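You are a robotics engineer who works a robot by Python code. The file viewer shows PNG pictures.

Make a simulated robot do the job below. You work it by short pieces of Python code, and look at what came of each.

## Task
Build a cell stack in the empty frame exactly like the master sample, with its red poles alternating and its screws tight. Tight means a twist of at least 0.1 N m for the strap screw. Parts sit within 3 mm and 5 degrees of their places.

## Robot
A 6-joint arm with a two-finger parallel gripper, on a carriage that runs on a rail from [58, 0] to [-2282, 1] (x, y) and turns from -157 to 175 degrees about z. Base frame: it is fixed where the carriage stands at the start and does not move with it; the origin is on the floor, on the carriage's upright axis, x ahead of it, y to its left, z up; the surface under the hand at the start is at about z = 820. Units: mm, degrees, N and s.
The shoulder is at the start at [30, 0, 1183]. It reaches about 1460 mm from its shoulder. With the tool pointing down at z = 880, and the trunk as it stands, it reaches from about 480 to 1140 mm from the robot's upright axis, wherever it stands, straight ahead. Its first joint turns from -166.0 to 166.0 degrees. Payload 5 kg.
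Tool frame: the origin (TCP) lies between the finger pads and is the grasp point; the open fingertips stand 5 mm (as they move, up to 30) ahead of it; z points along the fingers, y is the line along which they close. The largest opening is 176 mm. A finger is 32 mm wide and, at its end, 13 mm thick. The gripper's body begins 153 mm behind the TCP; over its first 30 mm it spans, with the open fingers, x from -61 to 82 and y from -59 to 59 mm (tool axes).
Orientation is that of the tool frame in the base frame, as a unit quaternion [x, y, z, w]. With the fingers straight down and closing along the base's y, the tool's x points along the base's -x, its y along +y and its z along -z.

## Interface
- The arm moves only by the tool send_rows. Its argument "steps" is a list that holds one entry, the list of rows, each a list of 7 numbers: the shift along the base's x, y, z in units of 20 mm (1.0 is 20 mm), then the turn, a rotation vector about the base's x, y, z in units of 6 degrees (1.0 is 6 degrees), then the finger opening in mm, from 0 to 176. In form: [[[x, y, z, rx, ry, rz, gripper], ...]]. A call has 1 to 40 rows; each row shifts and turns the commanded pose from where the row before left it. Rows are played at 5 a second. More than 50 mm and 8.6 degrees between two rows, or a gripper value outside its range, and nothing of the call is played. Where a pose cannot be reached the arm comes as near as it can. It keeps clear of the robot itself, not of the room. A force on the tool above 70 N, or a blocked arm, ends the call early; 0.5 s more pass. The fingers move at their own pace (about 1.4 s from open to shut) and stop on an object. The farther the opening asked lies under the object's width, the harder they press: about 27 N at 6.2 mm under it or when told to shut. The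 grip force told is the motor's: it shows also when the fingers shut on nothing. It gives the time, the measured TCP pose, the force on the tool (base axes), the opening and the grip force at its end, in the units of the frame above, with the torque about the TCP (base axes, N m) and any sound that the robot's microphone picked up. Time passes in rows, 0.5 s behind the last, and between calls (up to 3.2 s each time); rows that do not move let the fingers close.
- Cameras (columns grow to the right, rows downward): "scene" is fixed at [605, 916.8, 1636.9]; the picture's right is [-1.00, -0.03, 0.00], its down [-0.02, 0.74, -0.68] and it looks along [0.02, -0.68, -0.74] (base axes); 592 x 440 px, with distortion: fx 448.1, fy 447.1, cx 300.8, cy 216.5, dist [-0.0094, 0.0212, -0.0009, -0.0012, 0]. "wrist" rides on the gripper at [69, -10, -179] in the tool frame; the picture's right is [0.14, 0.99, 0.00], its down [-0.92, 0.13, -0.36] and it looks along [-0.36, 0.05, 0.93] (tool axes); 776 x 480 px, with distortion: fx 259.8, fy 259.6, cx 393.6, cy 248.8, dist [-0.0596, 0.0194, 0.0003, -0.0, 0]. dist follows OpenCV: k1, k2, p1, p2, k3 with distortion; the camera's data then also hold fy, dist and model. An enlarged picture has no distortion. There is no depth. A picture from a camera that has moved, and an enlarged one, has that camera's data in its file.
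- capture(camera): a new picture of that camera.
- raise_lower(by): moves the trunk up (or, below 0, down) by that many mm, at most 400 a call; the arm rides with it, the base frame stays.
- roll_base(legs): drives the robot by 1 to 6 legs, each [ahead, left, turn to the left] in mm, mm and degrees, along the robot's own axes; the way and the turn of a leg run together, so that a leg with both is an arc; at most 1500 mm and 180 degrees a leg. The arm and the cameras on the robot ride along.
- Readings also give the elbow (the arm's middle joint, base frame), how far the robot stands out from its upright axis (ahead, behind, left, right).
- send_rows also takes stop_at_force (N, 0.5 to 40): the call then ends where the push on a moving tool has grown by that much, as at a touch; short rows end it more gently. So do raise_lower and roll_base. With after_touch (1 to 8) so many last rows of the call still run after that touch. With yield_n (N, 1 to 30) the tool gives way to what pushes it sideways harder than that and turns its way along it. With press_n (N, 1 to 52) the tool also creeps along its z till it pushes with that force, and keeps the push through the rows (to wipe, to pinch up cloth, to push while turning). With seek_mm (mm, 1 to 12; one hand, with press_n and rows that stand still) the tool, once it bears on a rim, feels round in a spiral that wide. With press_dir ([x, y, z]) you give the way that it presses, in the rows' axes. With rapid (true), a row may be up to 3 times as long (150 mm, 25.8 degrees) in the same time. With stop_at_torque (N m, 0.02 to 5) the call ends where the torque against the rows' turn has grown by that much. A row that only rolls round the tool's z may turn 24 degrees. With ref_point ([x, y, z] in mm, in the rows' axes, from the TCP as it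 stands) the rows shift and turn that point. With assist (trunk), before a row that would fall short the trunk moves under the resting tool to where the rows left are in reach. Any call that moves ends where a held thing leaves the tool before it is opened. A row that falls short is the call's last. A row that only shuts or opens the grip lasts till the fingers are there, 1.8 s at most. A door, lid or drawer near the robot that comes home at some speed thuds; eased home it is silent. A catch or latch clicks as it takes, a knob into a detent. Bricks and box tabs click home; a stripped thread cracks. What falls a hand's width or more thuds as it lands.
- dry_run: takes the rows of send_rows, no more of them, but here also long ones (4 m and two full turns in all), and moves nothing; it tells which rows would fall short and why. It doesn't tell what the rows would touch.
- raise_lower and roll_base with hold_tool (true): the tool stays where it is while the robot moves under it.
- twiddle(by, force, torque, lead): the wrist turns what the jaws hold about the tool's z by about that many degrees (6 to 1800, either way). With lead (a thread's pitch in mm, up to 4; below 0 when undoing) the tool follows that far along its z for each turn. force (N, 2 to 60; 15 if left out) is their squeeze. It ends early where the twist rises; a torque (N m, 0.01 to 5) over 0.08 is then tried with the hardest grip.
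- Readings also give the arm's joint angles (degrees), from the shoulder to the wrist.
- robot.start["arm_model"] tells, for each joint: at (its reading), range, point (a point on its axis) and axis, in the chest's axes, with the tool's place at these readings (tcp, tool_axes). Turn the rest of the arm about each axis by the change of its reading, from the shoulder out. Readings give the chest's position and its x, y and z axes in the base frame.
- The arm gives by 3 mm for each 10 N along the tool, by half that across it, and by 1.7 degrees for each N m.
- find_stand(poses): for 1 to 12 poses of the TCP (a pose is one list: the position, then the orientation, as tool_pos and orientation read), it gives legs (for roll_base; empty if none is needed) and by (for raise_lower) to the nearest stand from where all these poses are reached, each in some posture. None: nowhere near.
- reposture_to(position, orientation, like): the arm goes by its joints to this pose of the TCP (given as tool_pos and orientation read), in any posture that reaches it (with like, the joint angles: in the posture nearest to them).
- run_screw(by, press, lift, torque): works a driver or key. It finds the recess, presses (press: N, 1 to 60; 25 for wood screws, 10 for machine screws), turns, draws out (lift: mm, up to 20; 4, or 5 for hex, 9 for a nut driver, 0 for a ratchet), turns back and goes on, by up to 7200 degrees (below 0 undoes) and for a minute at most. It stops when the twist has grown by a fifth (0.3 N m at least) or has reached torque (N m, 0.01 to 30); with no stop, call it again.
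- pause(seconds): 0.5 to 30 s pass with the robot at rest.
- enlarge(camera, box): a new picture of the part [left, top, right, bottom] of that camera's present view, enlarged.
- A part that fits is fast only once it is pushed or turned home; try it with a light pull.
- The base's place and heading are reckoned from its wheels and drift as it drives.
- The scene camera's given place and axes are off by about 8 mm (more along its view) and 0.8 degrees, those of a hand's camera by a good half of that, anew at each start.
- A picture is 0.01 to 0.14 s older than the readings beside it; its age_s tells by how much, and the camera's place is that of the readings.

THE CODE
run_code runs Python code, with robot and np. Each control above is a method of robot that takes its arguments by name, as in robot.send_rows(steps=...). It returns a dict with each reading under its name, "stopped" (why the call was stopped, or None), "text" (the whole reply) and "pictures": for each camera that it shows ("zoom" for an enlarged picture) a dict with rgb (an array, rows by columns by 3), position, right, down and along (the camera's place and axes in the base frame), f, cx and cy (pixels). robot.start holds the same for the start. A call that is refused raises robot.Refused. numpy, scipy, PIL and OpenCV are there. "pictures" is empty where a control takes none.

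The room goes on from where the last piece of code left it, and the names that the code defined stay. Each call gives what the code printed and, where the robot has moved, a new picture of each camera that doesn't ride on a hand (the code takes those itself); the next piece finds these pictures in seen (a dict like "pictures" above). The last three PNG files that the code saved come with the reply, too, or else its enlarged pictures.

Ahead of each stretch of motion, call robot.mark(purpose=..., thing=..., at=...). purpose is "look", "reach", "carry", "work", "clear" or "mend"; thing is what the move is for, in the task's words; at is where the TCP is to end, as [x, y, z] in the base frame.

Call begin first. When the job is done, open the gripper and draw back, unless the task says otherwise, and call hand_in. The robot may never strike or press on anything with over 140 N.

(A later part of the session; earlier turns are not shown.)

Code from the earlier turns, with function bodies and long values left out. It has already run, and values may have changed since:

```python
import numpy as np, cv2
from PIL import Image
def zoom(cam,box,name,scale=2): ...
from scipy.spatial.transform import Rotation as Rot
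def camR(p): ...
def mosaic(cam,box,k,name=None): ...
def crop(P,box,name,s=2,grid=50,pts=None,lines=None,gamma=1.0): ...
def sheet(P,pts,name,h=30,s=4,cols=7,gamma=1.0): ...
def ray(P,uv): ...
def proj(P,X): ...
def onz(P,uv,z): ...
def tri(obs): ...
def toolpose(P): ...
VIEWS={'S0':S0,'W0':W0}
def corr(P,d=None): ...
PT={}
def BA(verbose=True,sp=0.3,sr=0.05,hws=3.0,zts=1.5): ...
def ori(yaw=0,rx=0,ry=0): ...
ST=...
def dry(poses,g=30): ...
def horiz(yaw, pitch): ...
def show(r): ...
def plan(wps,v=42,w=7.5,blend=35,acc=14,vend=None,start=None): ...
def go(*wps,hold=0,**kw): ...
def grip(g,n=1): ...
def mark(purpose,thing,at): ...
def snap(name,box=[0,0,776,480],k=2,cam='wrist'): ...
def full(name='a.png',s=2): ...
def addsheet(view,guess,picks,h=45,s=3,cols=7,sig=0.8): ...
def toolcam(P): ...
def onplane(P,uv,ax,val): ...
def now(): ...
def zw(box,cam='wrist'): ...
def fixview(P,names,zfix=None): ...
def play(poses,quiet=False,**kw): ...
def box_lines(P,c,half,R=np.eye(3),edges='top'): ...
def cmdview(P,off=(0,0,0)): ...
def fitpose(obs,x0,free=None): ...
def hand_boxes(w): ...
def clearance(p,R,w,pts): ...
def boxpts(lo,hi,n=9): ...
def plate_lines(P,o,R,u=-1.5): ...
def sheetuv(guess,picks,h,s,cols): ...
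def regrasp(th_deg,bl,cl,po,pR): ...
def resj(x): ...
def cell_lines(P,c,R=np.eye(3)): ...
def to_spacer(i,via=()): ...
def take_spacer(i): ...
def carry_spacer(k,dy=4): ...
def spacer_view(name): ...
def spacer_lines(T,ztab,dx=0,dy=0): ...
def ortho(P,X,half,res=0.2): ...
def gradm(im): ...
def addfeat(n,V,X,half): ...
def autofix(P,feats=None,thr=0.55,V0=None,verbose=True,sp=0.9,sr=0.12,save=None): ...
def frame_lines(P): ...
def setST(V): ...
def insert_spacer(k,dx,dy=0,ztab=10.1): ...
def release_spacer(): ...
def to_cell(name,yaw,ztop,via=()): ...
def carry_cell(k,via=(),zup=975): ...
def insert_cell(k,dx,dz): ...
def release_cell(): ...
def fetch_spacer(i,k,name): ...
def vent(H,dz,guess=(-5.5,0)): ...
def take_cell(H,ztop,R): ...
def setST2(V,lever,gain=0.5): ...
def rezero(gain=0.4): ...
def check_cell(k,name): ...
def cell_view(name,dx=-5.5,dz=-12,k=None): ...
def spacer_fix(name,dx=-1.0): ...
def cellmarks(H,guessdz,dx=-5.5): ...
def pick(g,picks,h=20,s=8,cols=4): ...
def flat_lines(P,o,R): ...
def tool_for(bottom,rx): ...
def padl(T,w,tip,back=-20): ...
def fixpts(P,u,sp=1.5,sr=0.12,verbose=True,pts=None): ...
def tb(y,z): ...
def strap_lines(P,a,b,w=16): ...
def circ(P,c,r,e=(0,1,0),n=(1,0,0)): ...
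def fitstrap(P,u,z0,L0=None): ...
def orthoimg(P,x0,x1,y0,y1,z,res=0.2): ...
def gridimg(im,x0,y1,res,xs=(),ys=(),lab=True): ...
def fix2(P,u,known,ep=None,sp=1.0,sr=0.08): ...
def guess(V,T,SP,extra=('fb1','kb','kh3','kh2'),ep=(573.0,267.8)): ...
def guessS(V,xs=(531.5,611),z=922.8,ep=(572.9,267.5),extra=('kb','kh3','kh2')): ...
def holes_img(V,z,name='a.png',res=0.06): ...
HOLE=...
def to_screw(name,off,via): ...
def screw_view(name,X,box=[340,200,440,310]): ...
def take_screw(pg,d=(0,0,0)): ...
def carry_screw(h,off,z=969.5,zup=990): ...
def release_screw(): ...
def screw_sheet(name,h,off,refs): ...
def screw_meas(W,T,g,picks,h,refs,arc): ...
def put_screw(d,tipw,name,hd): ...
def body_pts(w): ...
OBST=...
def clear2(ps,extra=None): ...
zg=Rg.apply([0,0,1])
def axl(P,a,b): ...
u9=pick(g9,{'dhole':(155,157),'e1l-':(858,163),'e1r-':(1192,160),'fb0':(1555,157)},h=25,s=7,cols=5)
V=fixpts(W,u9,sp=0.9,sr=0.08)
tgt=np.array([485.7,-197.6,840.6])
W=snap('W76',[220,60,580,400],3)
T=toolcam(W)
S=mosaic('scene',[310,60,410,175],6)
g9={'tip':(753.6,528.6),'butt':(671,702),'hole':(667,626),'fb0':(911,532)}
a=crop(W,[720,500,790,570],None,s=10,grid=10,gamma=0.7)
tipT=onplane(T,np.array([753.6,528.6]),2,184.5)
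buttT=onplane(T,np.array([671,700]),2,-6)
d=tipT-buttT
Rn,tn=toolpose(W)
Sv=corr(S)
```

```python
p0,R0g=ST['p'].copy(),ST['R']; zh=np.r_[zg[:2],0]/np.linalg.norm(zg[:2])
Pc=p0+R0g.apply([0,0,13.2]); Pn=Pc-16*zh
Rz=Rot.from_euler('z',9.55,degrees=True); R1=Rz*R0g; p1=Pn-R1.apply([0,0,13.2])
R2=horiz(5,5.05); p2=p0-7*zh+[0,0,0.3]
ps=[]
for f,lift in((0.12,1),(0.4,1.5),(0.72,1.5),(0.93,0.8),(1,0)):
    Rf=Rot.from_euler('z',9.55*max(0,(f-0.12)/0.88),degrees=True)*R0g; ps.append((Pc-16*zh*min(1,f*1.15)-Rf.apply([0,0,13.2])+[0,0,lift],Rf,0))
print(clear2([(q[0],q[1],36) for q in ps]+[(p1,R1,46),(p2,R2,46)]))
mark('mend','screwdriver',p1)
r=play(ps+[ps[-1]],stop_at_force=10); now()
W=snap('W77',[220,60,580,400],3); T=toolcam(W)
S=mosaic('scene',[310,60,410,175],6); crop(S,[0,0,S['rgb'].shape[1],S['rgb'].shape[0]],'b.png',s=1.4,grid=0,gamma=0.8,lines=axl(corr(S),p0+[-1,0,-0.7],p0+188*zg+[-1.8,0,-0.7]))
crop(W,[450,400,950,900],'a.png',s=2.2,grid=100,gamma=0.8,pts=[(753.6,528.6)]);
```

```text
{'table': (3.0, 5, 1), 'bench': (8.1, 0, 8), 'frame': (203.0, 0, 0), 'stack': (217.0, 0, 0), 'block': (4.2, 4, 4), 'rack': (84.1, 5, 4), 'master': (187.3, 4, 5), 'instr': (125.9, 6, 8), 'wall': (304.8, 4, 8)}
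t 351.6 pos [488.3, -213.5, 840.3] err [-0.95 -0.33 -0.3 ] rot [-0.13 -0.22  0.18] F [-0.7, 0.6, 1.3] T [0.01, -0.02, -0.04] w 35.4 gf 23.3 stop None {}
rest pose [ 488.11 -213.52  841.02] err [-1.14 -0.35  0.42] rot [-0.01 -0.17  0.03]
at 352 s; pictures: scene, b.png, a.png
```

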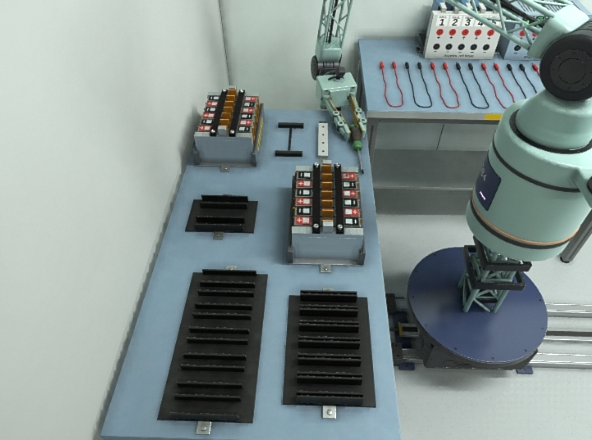

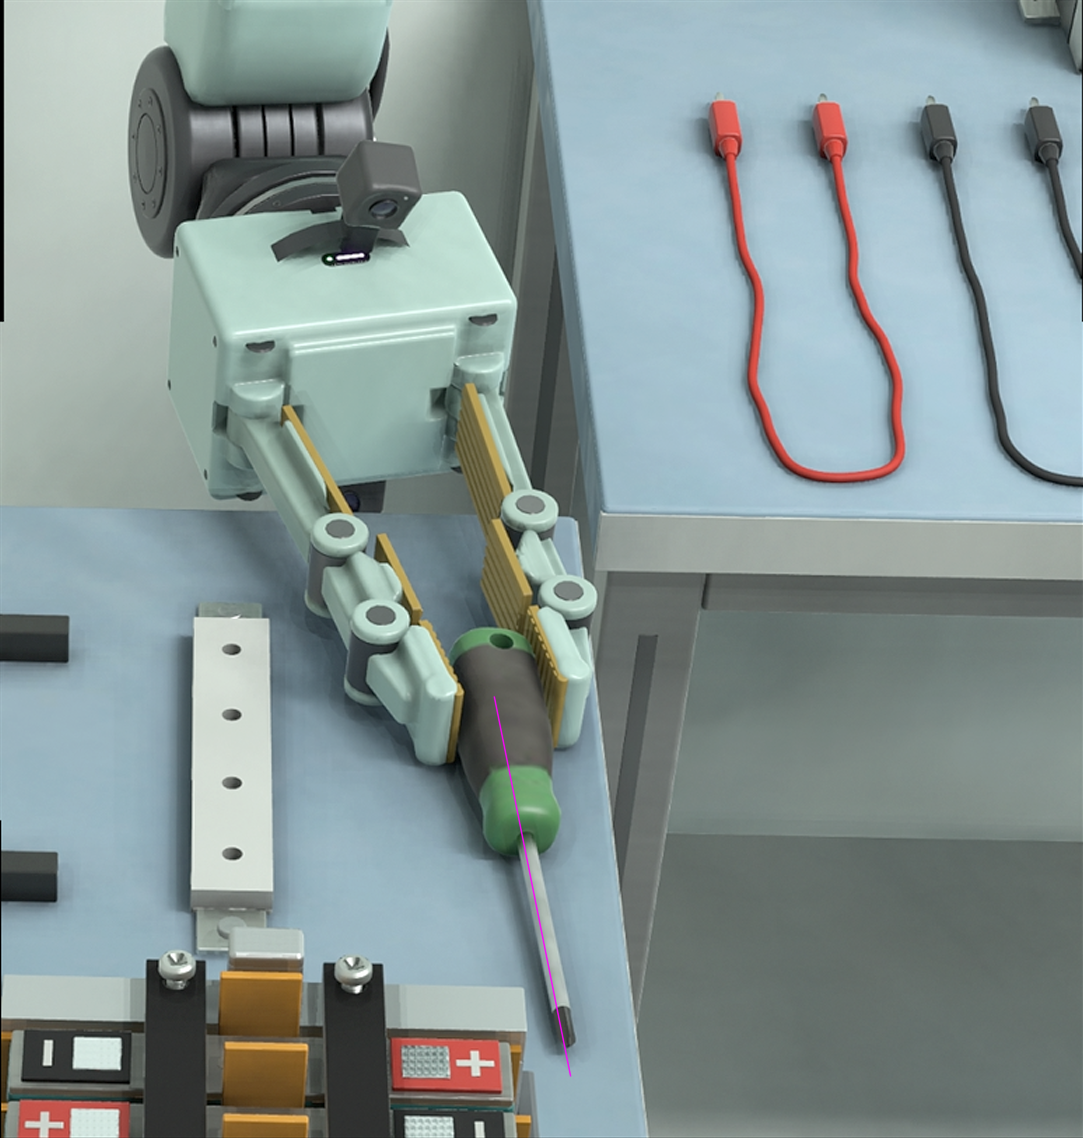

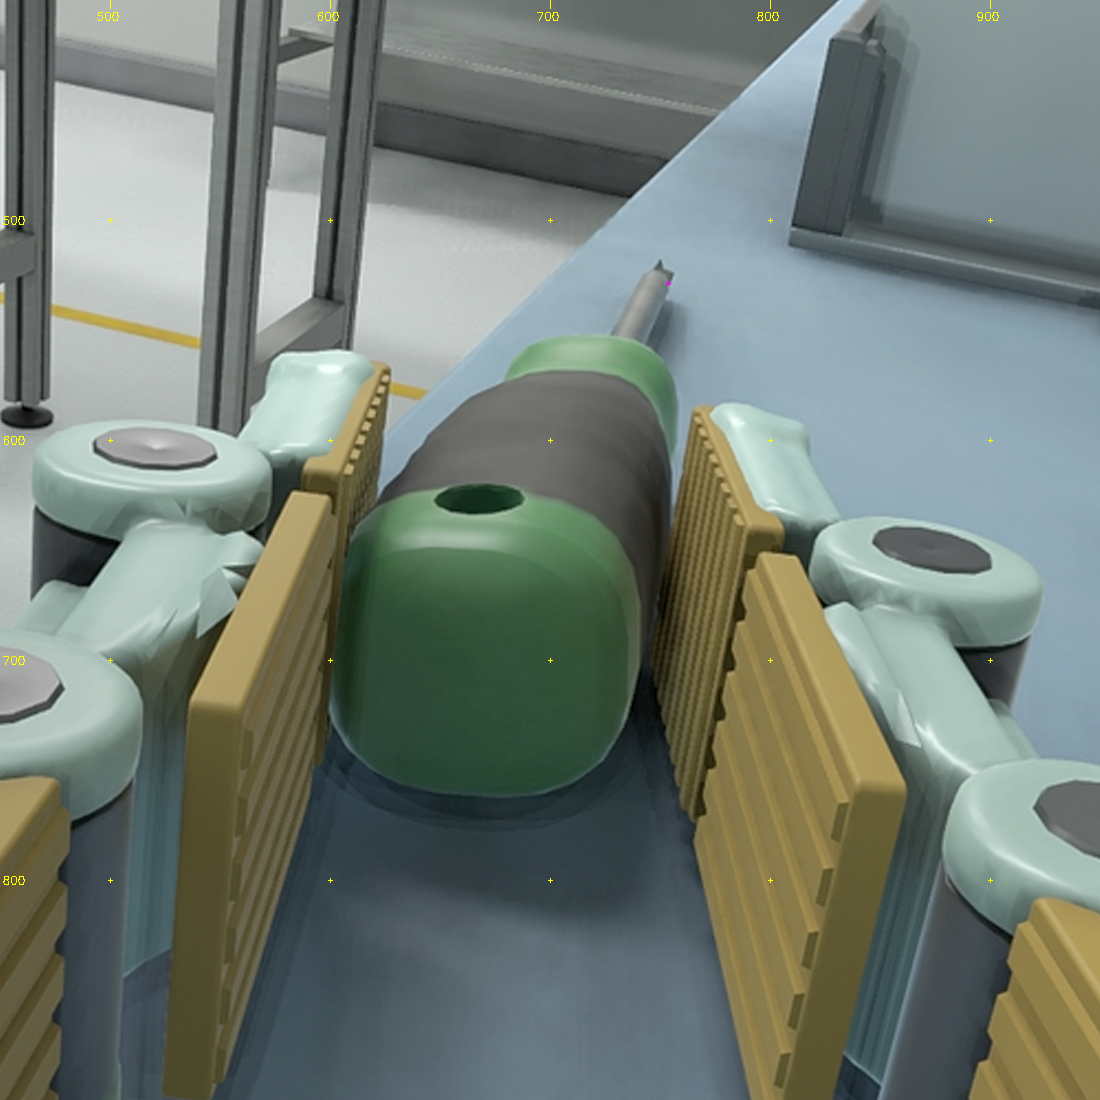

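```python
mark('mend','screwdriver',p2)
grip(46,1)
R2=horiz(5.3,5.05)
r=go((p2,R2),v=5,w=3,acc=3,hold=1,stop_at_force=8); now()
W=snap('W78',[220,60,580,400],3); T=toolcam(W)
S=mosaic('scene',[310,60,410,175],6); Rn,tn=toolpose(W); tn=(tn+np.array(r['tool_pos']))/2
crop(S,[0,0,S['rgb'].shape[1],S['rgb'].shape[0]],'b.png',s=1.4,grid=0,gamma=0.8,lines=axl(corr(S),tn,tn+176*Rn[:,2]))
crop(W,[550,450,850,850],'a.png',s=3,grid=20,gamma=0.8,lines=axl(T,(-3.5,0,-18),(0,0,176)));
```

```text
t 352.1 pos [488.3, -213.5, 840.2] err [-0.95 -0.33 -0.4 ] rot [-0.13 -0.22  0.18] F [0.2, -0.3, 0.3] T [0.01, -0.02, 0.01] w 45.5 gf 0.1 stop None {}
t 353.6 pos [484.4, -203.9, 840.8] err [-1.91  0.67 -0.1 ] rot [ 0.01 -0.11  0.1 ] F [0.4, -0.1, 0.6] T [-0.02, -0.03, -0.04] w 45.5 gf 0.1 stop None {}
rest pose [ 484.54 -205.71  840.82] err [-1.77 -1.13 -0.08] rot [ 0.21 -0.02  0.06]
at 354 s; pictures: scene, b.png, a.png
```

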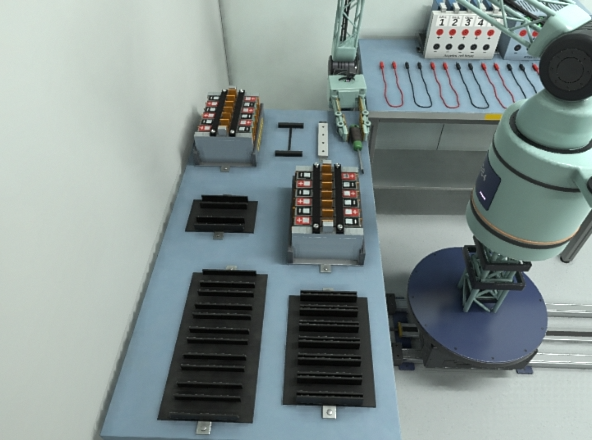

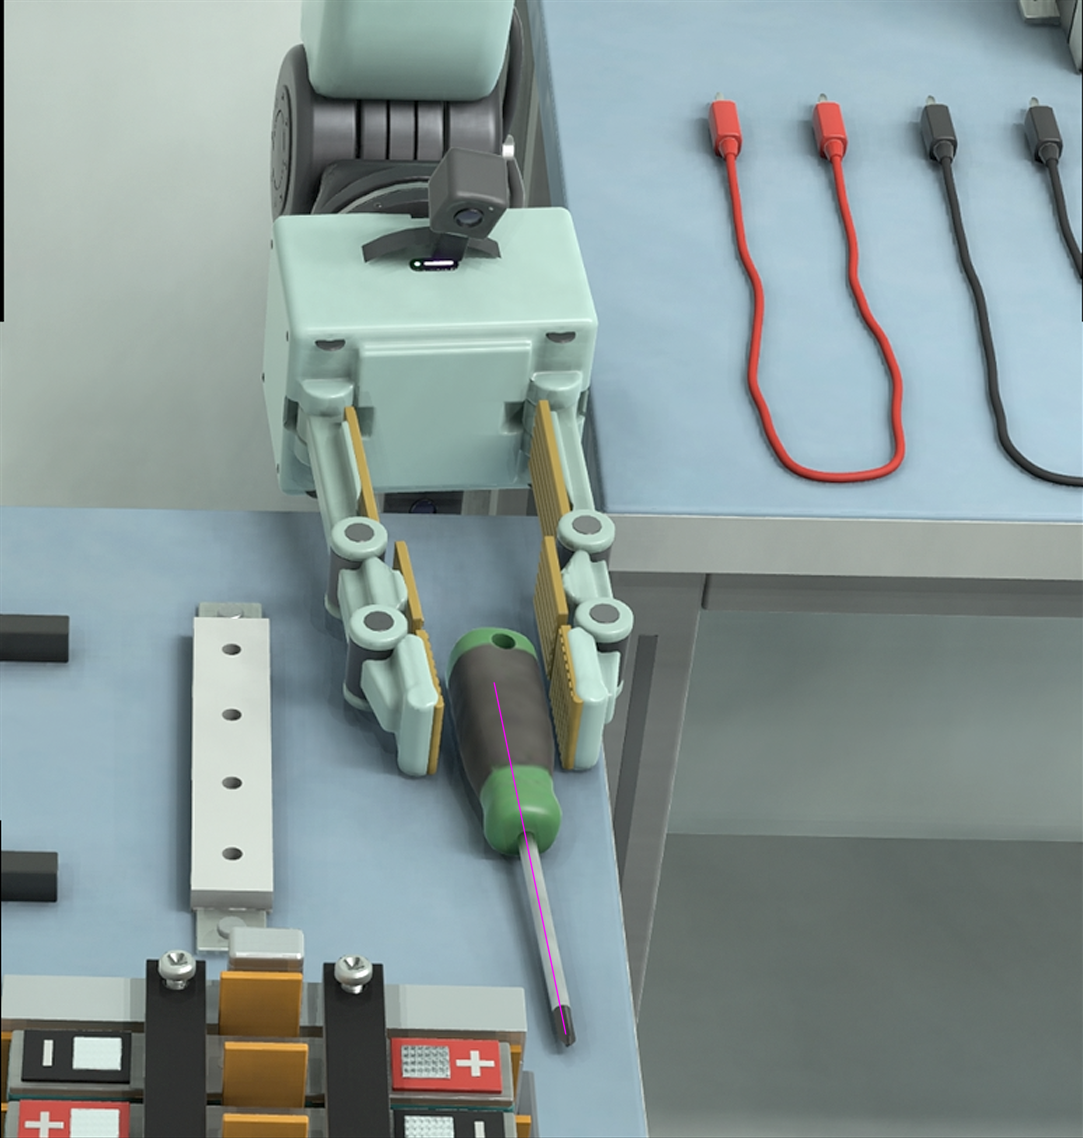

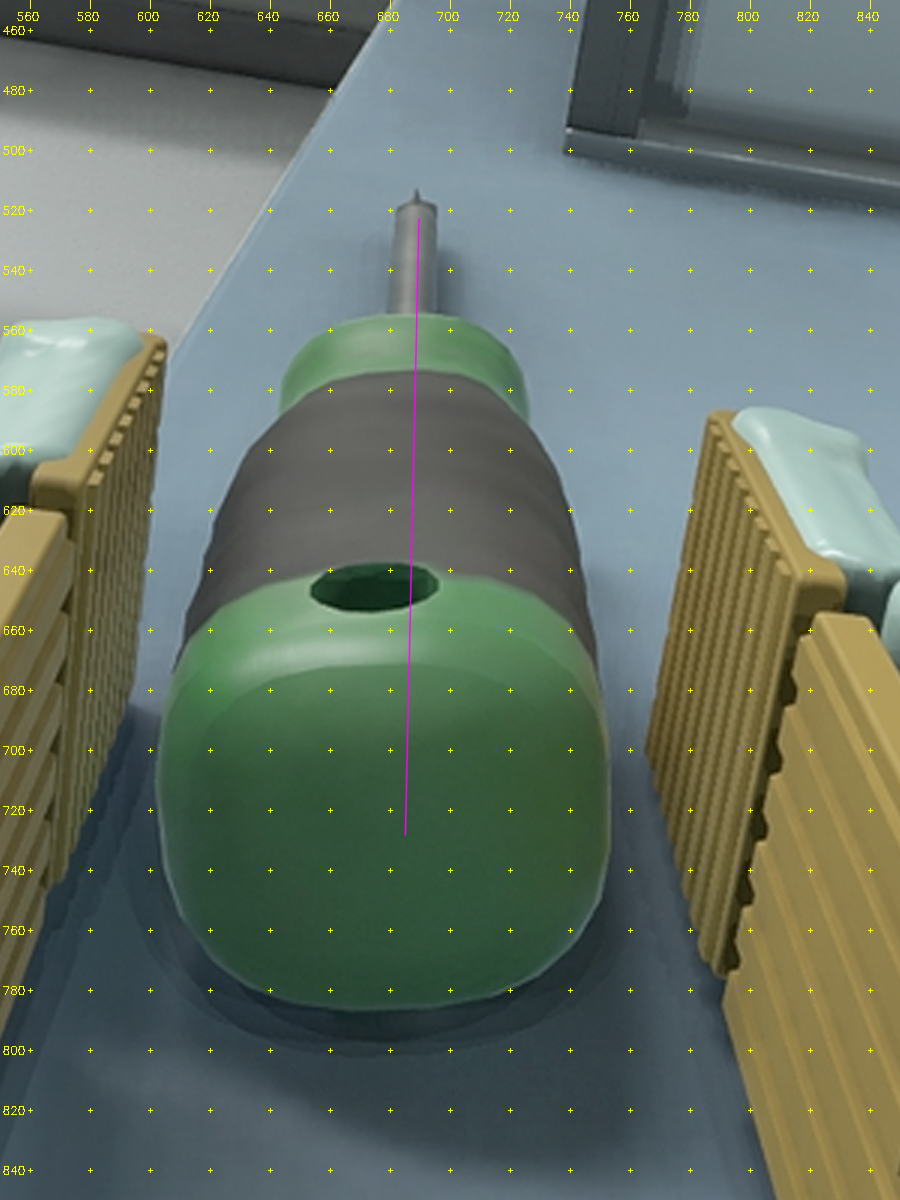

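```python
mark('reach','screwdriver',ST['p'])
r=play([(ST['p'],ST['R'],g) for g in(36,0,0)]); now()
W=snap('W79',[340,170,440,300],6); T=toolcam(W)
S=mosaic('scene',[345,135,375,180],6); Sv=corr(S)
u0=proj(T,(0,0,182)); a=crop(W,[u0[0]-40,u0[1]-40,u0[0]+40,u0[1]+60],None,s=8,grid=10,gamma=0.7,pts=[u0])
Rn,tn=toolpose(W); tn=(tn+np.array(r['tool_pos']))/2; u1=proj(Sv,tn+182*Rn[:,2]); b=crop(S,[u1[0]-40,u1[1]-70,u1[0]+40,u1[1]+30],None,s=8,grid=10,gamma=0.7,pts=[u1])
Image.fromarray(np.hstack([a,b])).save('a.png'); print(u0,u1)
crop(W,[0,0,W['rgb'].shape[1],W['rgb'].shape[0]],'b.png',s=1,grid=0,gamma=0.8,lines=axl(T,(-3.5,0,-18),(0,0,182)));
```

```text
t 354.7 pos [484.5, -203.8, 840.8] err [-1.81  0.77 -0.1 ] rot [ 0.01 -0.11  0.1 ] F [-0.5, 0.1, -0.1] T [-0.02, 0.02, 0.03] w 33.2 gf 26.6 stop None {}
rest pose [ 484.7  -205.54  840.86] err [-1.61 -0.96 -0.04] rot [ 0.19 -0.01  0.07]
[487.08 253.12] [254.48 277.94]
at 355 s; pictures: scene, a.png, b.png
```

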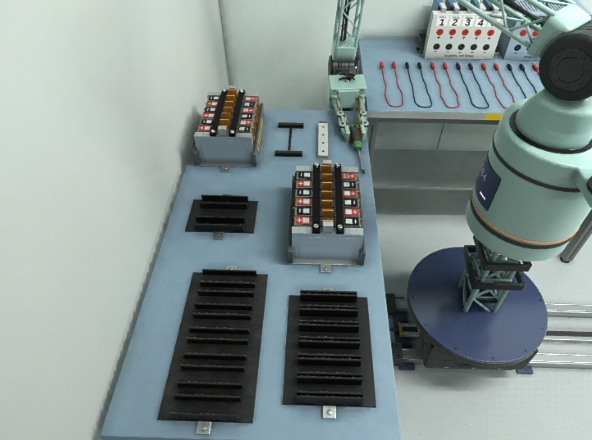

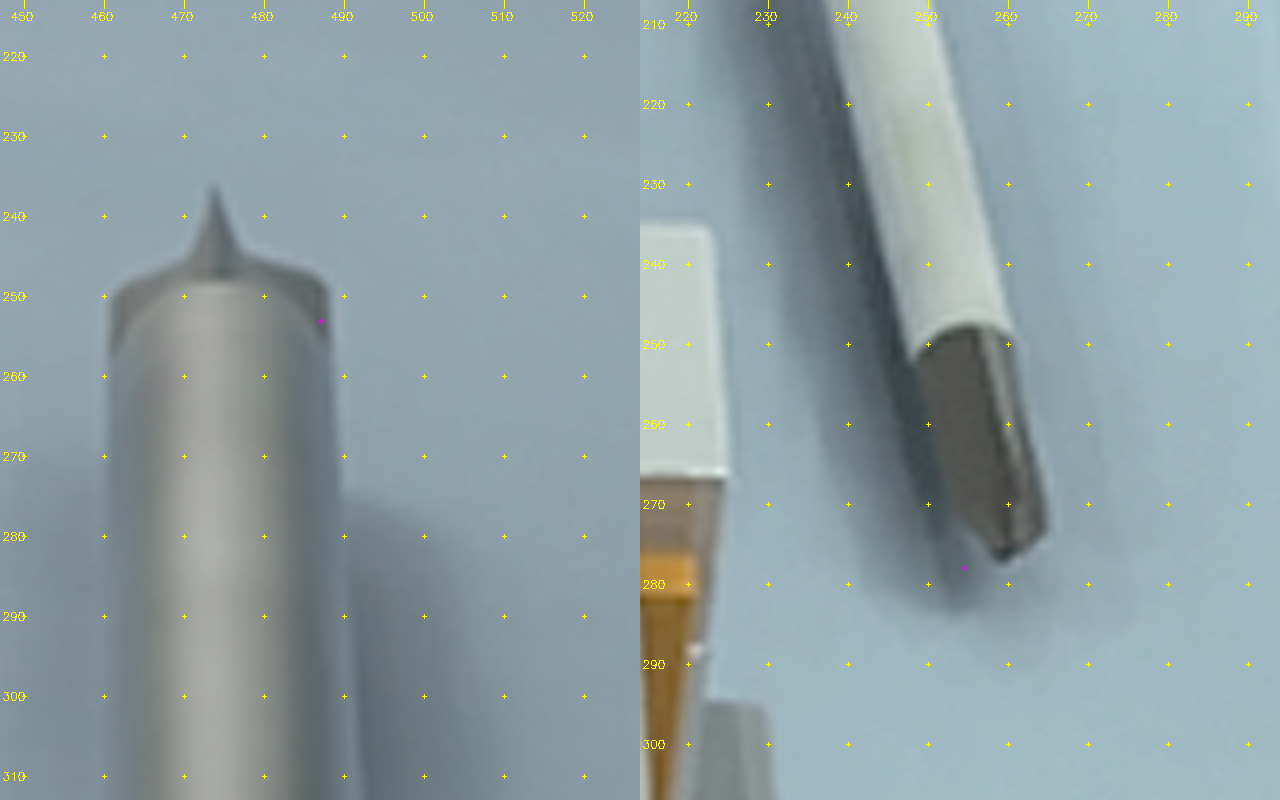

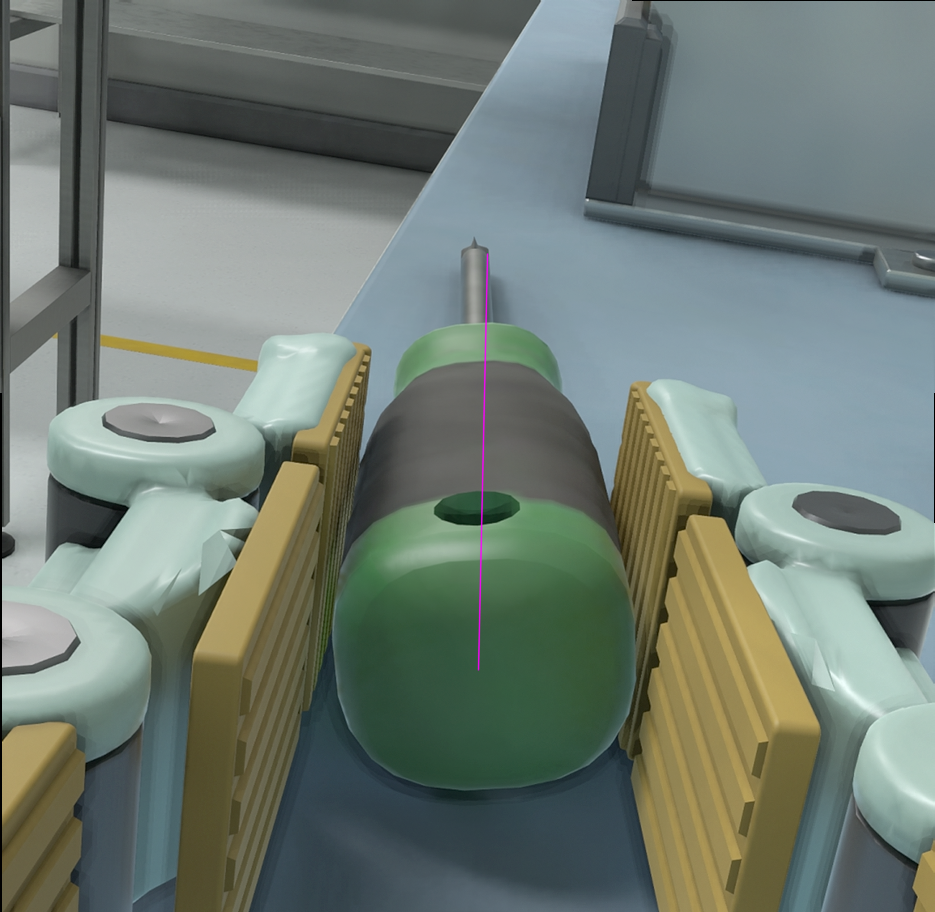

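```python
c4=onplane(T,np.array([474.5,249.7]),2,177.0); print('fin centre',c4)
TIP=np.array([c4[0],c4[1]-0.05,181.3])
print('scene check',proj(Sv,tn+Rn@TIP))
ST['p']=np.array([484.6,-204.7,840.8])
def tip_plan(wps,**kw):
    """waypoints given for the driver's tip"""
    st=(ST['p']+ST['R'].apply(TIP),ST['R'],ST['g'])
    return [(q-R.apply(TIP),R,g) for q,R,g in plan(wps,start=st,**kw)]
t0=ST['p']+ST['R'].apply(TIP); print('tip now',t0)
for k in HOLE: HOLE[k]=HOLE[k]
SH={'La':np.array([547.0,59.95,929.5]),'Ra':np.array([599.0,59.95,929.5]),'Lb':np.array([546.7,267.4,929.5]),'Rb':np.array([598.7,267.4,929.5])}
wps=[(t0+[0,0,40],),((500,-20,950),horiz(2,50)),(SH['La']+[-8,-14,36],ori(-90)),(SH['La']+[0,0,14],)]
ps=tip_plan(wps,v=26,w=7,acc=7,blend=15)
drv=np.vstack([boxpts((-3,-6,85),(3,0,181),4),boxpts((-20,-17,-20),(13,17,85),4)])
print(len(ps),clear2(ps,drv)); print('max row',max(np.linalg.norm(ps[i+1][0]-ps[i][0]) for i in range(len(ps)-1)))
print(dry([(q[0],q[1]) for q in ps],0))
```

```text
fin centre [  1.33  -2.93 177.  ]
scene check [260.99 274.59]
tip now [464.94 -25.03 826.17]
19 {'table': (0.0, 0, 9), 'bench': (8.3, 0, 5), 'frame': (62.5, 3, 9), 'stack': (6.8, 18, 9), 'block': (20.3, 0, 4), 'rack': (100.2, 0, 4), 'master': (210.7, 4, 5), 'instr': (125.9, 0, 8), 'wall': (327.4, 18, 8)}
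max row 33.42800857657867
every row is in reach
at 355 s; pictures: scene
```

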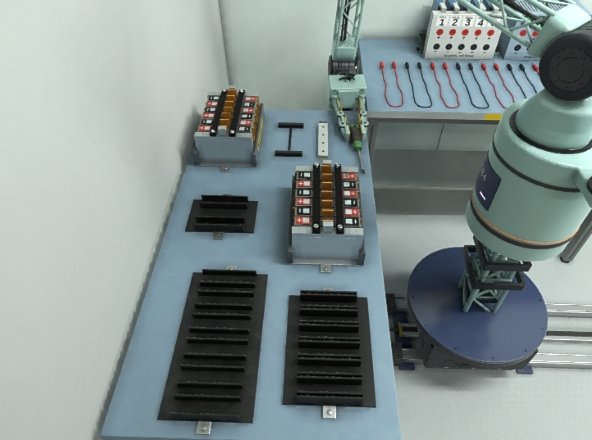

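```python
TIP[2]=182.0
ps=tip_plan(wps,v=26,w=7,acc=7,blend=15)
mark('carry','screwdriver',ps[-1][0])
r=play(ps+[ps[-1]]*2); now(); print(r['text'])
def drv_view(name,h,z=None):
    W=snap(name,[330,150,460,300],6); T=toolcam(W); VW=corr(W)
    S=mosaic('scene',[300,140,360,235],6); VIEWS[name+'s']=S; Sv=corr(S)
    X=SH[h]; u0=proj(T,TIP); a=crop(W,[u0[0]-60,u0[1]-70,u0[0]+60,u0[1]+50],None,s=7,grid=10,gamma=0.7,pts=[proj(VW,X)])
    u1=proj(Sv,X+[0,0,4]); b=crop(S,[u1[0]-40,u1[1]-46,u1[0]+40,u1[1]+38],None,s=10,grid=10,gamma=0.7,pts=[proj(Sv,X)])
    Image.fromarray(np.hstack([a,b])).save('a.png'); return W,T,VW,S,Sv
W,T,VW,S,Sv=drv_view('W80','La')
crop(W,[0,0,W['rgb'].shape[1],W['rgb'].shape[0]],'b.png',s=1,grid=100,gamma=0.8);
```

```text
STOPPED: stopped in row 13: the held thing left the tool; the commanded pose is now the measured one
command taken from the reading
t 357.8 pos [510.9, -116.5, 1100.7] err [0. 0. 0.] rot [0. 0. 0.] F [-0.6, 0.9, -0.8] T [-0.26, -0.07, -0.04] w 0.0 gf 18.8 stop stopped in row 13: the held thing left the tool; the commanded pose is now the measured one {}
rest pose [ 510.18 -114.51 1101.93] err [-0.72  1.99  1.23] rot [-0.06  0.12  0.01]
clock: 357.8
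tool_pos: [510.9, -116.5, 1100.7]
orientation: [0.664, 0.685, 0.206, -0.216]
force: [-0.6, 0.9, -0.8]
torque: [-0.26, -0.07, -0.04]
width: 0.0
gripper_force: 18.8
joint angles: [32.1, 23.8, 0.0, 126.2, 34.2, 56.7, 30.1]
elbow: [287.1, -159.7, 1760.2]
joints allow a turn about the tool's z of: [140.0, -200.0]
trunk travel left (down, up): [-150.0, 200.0]
robot x, y, heading: [2.3, -0.5, -0.1]
stands out: [585.0, 2512.0, 344.0, 372.0]
chest position: [-0.4, 2.5, 1182.6]
chest axes: [[1.0, -0.0008, 0.0002], [0.0008, 1.0, -0.0018], [-0.0002, 0.0018, 1.0]]
stopped in row 13: the held thing left the tool; the commanded pose is now the measured one
at 358 s; pictures: scene, a.png, b.png
```

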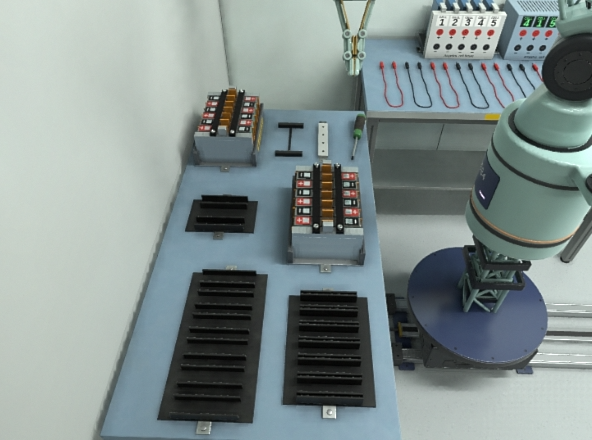

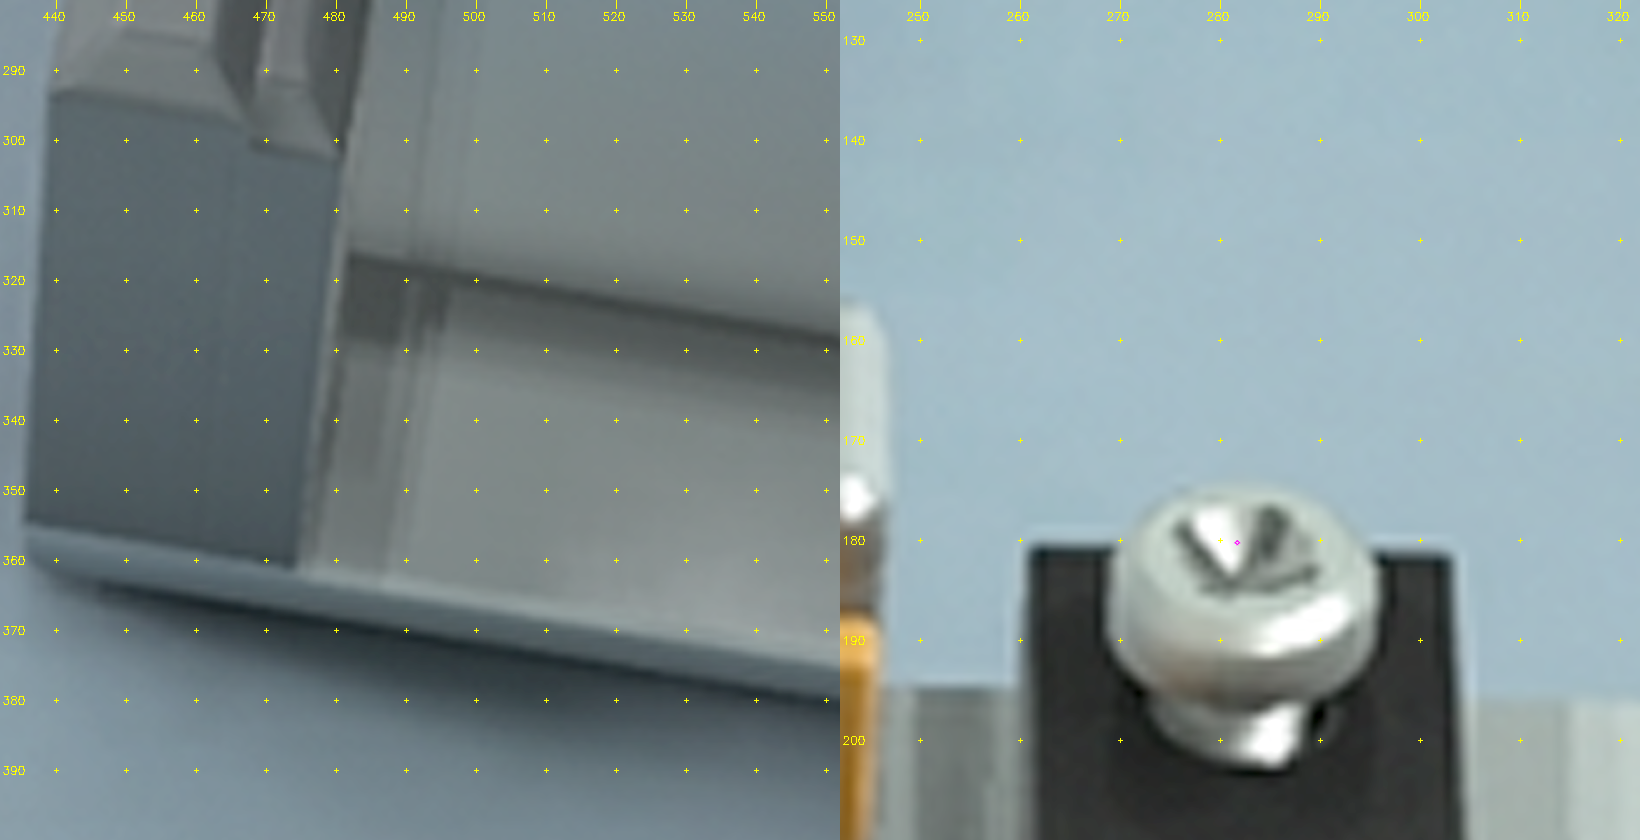

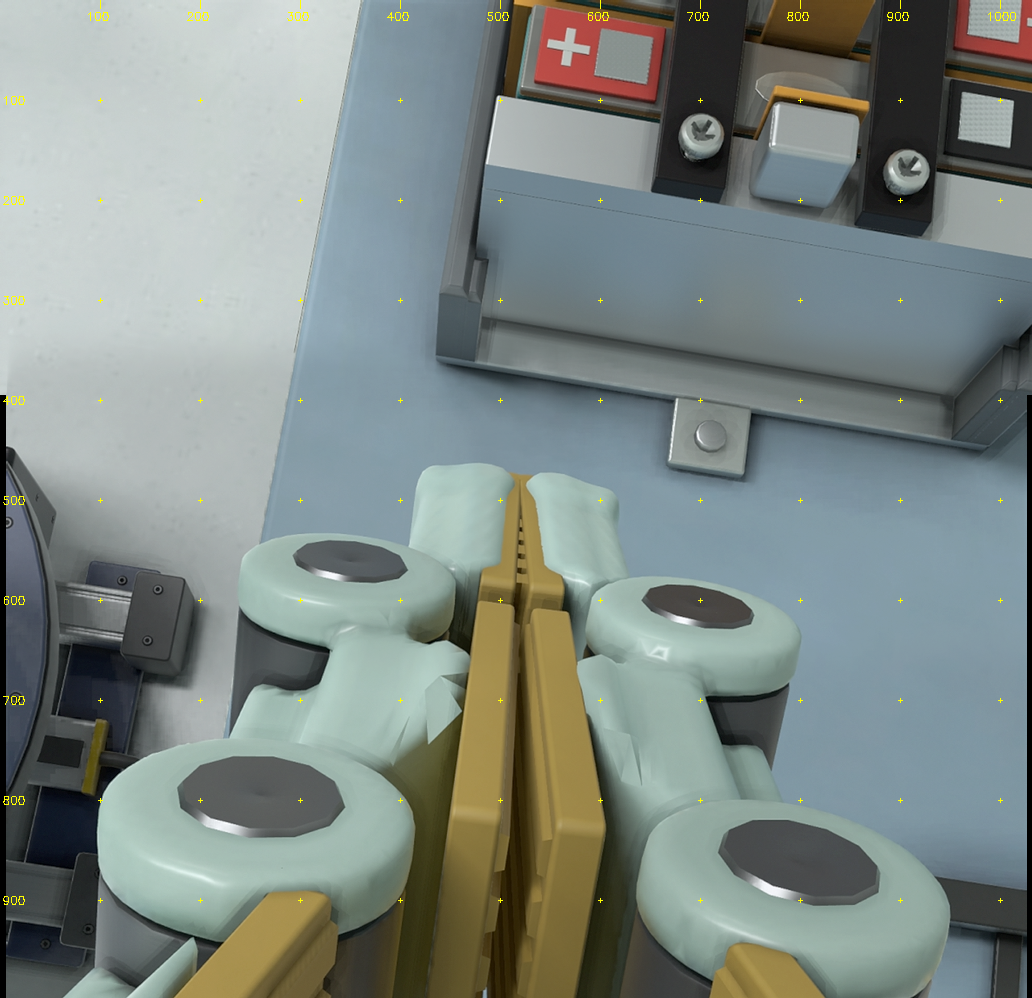

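```python
S=mosaic('scene',[310,85,400,185],6); VIEWS['S5']=S; Sv=corr(S)
crop(S,[0,0,S['rgb'].shape[1],S['rgb'].shape[0]],'a.png',s=1.5,grid=50,gamma=0.8)
Wd=snap('W81',[250,250,560,480],4); crop(Wd,[0,0,Wd['rgb'].shape[1],Wd['rgb'].shape[0]],'b.png',s=1,grid=100,gamma=0.8);
print([ (np.round(q[0]+q[1].apply(TIP)).tolist()) for q in ps[:14]])
```

```text
[[465.0, -24.0, 830.0], [465.0, -25.0, 841.0], [465.0, -25.0, 858.0], [468.0, -25.0, 874.0], [473.0, -24.0, 886.0], [479.0, -23.0, 899.0], [484.0, -22.0, 911.0], [489.0, -22.0, 924.0], [494.0, -21.0, 936.0], [499.0, -19.0, 947.0], [506.0, -11.0, 952.0], [512.0, 0.0, 955.0], [519.0, 11.0, 957.0], [525.0, 22.0, 960.0]]
at 358 s; pictures: a.png, b.png
```

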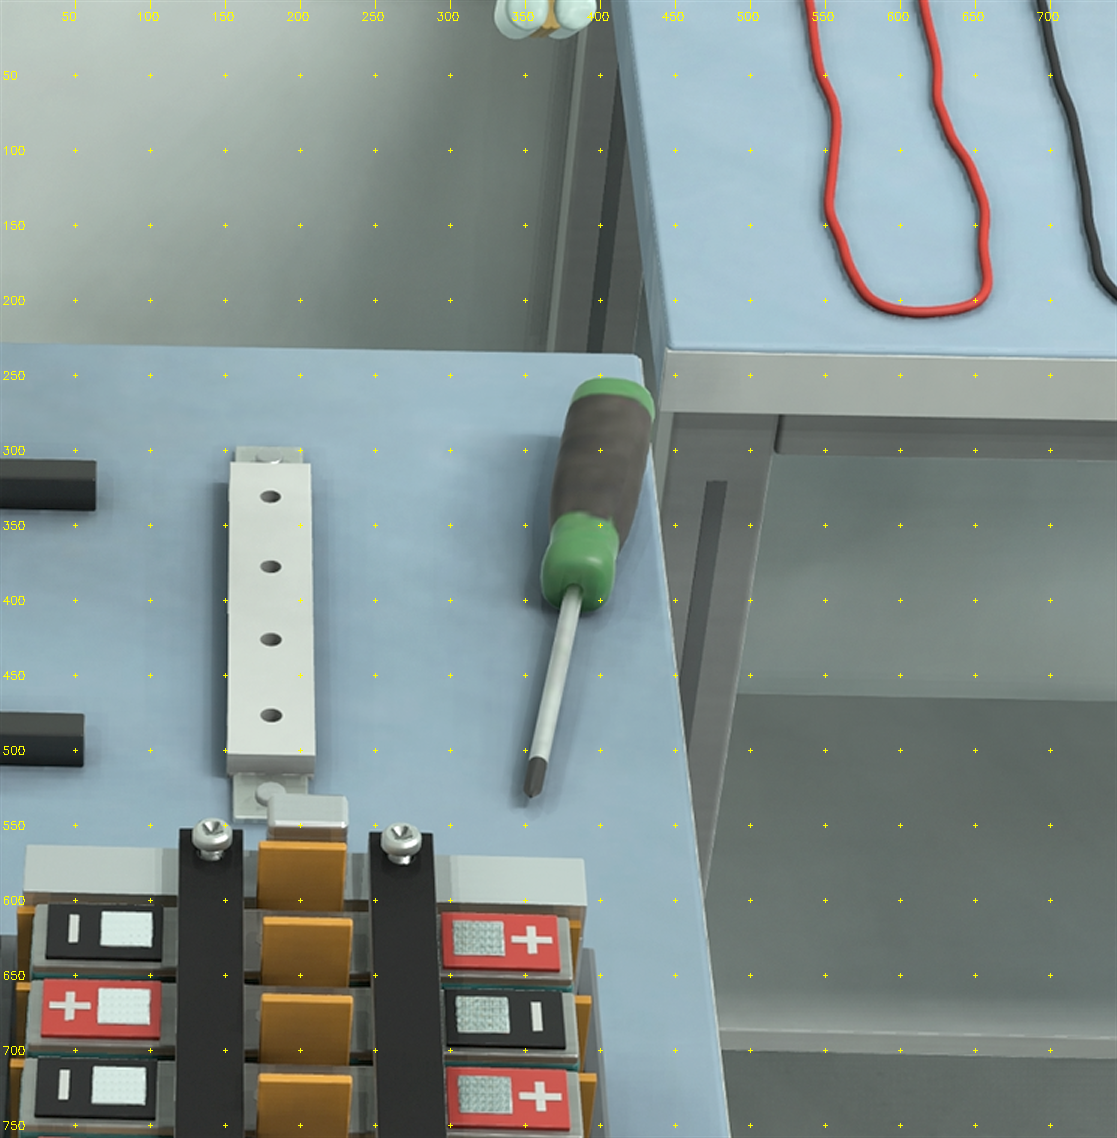

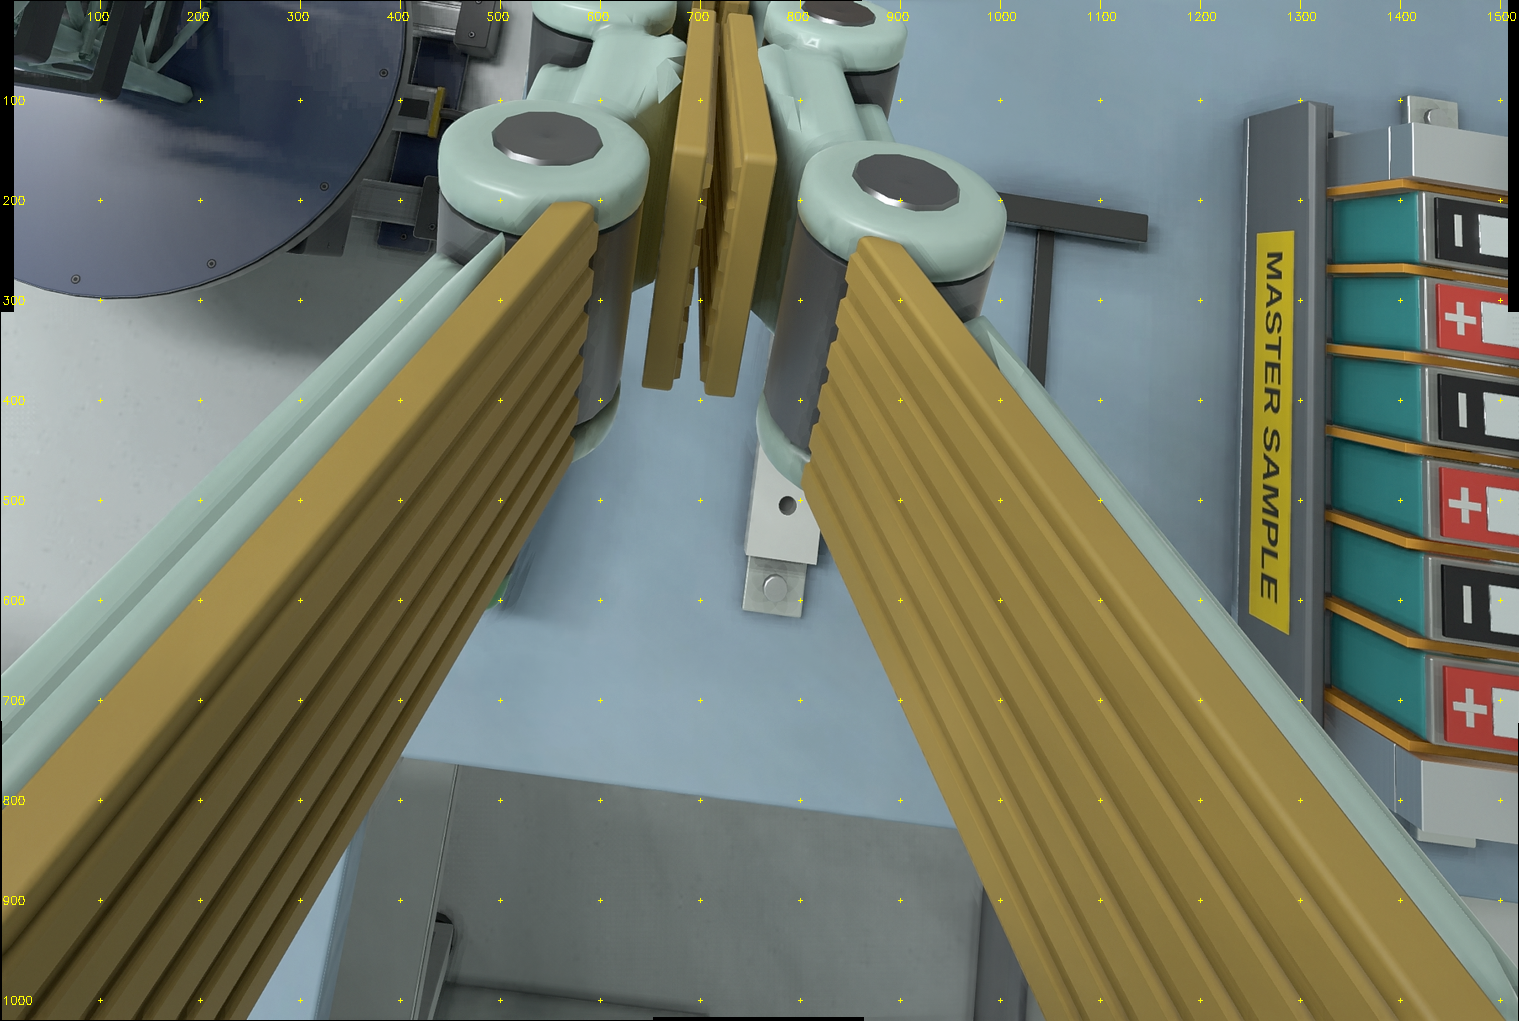

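```python
dt=onz(Sv,np.array([532.5,796])/1.5,825.3); db=onz(Sv,np.array([572.5,592])/1.5,830.8); print(dt,db,np.linalg.norm(dt-db))
e=(dt-db); e/=np.linalg.norm(e); yawd=np.degrees(np.arctan2(-e[0],e[1])); print('yaw',yawd,'butt',dt-202*e)
def drv_lines(P,tip,e):
    n=np.cross(e,[0,0,1]); n/=np.linalg.norm(n); prof=[(0,0),(4,3),(100,3),(101,9),(108,12.5),(125,11.5),(150,15.5),(190,16),(200,12),(202,0)]
    L=[]
    for s in(-1,1):
        U=proj(P,[tip-e*a+s*n*b for a,b in prof]); L+=[(U[i],U[i+1]) for i in range(len(prof)-1)]
    return L
crop(S,[280,200,480,560],'a.png',s=3,grid=50,gamma=0.8,lines=drv_lines(Sv,dt,e))
Rp=horiz(yawd,16); pp=dt-e*178; pp[2]=845.5; print(pp)
print(clear2([(pp,Rp,50)]))
zp=Rp.apply([0,0,1]); hov=pp-zp*15+[0,0,32]
ps=plan([(hov+[5,10,60],Rp,50),(hov,)],blend=25); print(len(ps),clear2(ps)); print(dry([(q[0],q[1]) for q in ps]+[(pp,Rp)],50))
```

```text
[495.03 -84.14 825.3 ] [ 477.51 -184.75  830.8 ] 102.27481300881591
yaw -9.87613555393548 butt [ 460.43 -282.85  836.16]
[ 464.54 -259.24  845.5 ]
{'table': (2.8, 0, 0), 'bench': (13.7, 0, 6), 'frame': (262.3, 0, 1), 'stack': (277.6, 0, 1), 'block': (52.2, 0, 2), 'rack': (131.9, 0, 2), 'master': (250.1, 0, 2), 'instr': (15.8, 0, 8), 'wall': (449.1, 0, 2)}
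10 {'table': (39.0, 9, 0), 'bench': (49.9, 9, 6), 'frame': (240.4, 2, 1), 'stack': (201.3, 0, 0), 'block': (68.2, 9, 0), 'rack': (142.2, 9, 2), 'master': (237.9, 4, 2), 'instr': (8.6, 9, 8), 'wall': (362.4, 0, 8)}
every row is in reach
at 358 s; pictures: scene, a.png
```

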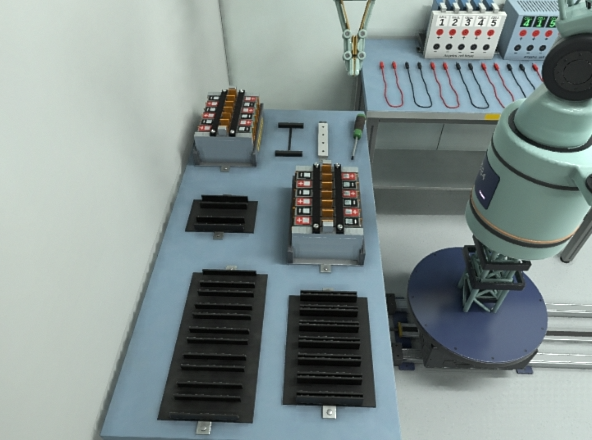

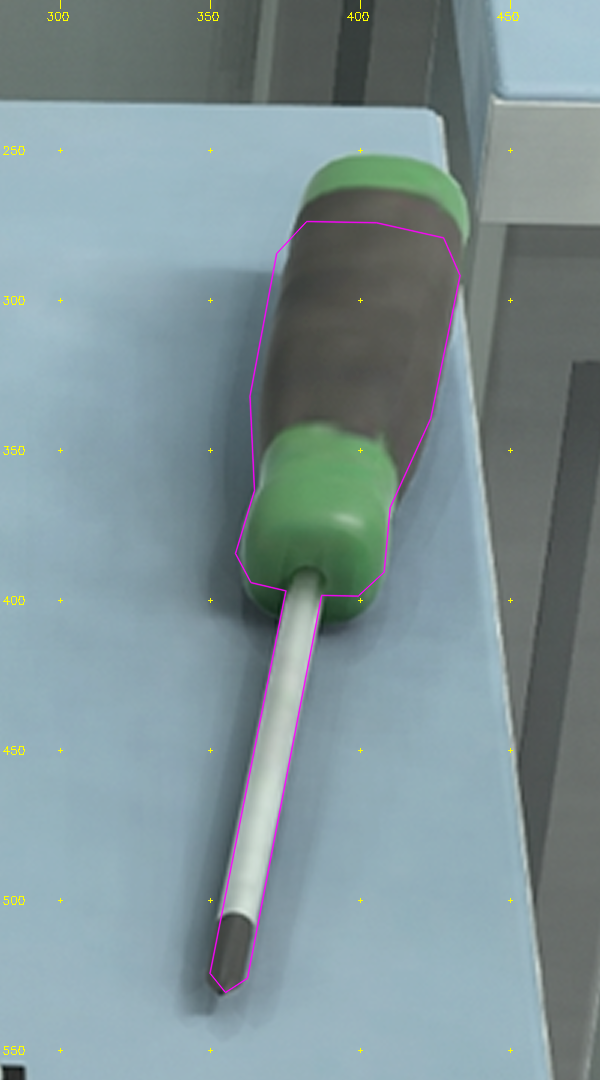

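```python
Si=mosaic('scene',[400,0,520,80],4); Siv=corr(Si)
sc0=robot.capture(camera='scene')['pictures']['scene']; sc0['cam']='scene'
c0=corr(sc0); print('instrument foot',onz(c0,np.array([424,57]),819.3),onz(c0,np.array([420,54]),819.3))
OBST['instr']=((-800,-1100,819),(260,-700,1100))
print(clear2(ps))
crop(Si,[0,0,Si['rgb'].shape[1],Si['rgb'].shape[0]],'b.png',s=1.2,grid=0,lines=box_lines(Siv,(60,-900,820),(200,200,0)));
```

```text
instrument foot [ 190.09 -720.03  819.3 ] [ 201.81 -743.72  819.3 ]
{'table': (39.0, 9, 0), 'bench': (49.9, 9, 6), 'frame': (240.4, 2, 1), 'stack': (201.3, 0, 0), 'block': (68.2, 9, 0), 'rack': (142.2, 9, 2), 'master': (237.9, 4, 2), 'instr': (97.3, 9, 8), 'wall': (362.4, 0, 8)}
at 358 s; pictures: b.png
```

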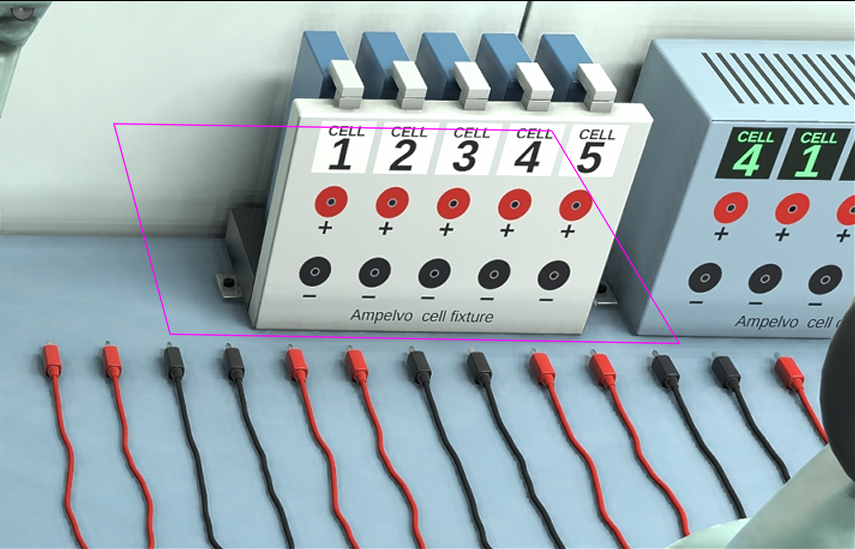

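```python
ST['p']=np.array([510.5,-115.5,1101.3])
mark('mend','screwdriver',pp)
ps=plan([(hov+[5,10,60],Rp,54),(hov,)],blend=25)
r=play(ps+[ps[-1]]*2); now()
W=snap('W82',[260,100,560,400],3); VW=corr(W); T=toolcam(W)
crop(W,[0,0,W['rgb'].shape[1],W['rgb'].shape[0]],'a.png',s=1.1,grid=100,gamma=0.8,lines=drv_lines(VW,dt,e),pts=proj(VW,[PT[k] for k in('kh1','kh2','kh3','kh4','kb','fb0','e1l-')]));
```

```text
t 360.3 pos [462.3, -275.9, 881.1] err [ 0.23 -2.45 -0.53] rot [ 0.02  0.04 -0.15] F [0.0, 0.4, -1.3] T [-0.02, 0.02, -0.05] w 54.3 gf 0.1 stop None {}
rest pose [ 460.53 -276.05  880.26] err [-1.54 -2.6  -1.38] rot [ 0.04 -0.04 -0.13]
at 360 s; pictures: scene, a.png
```

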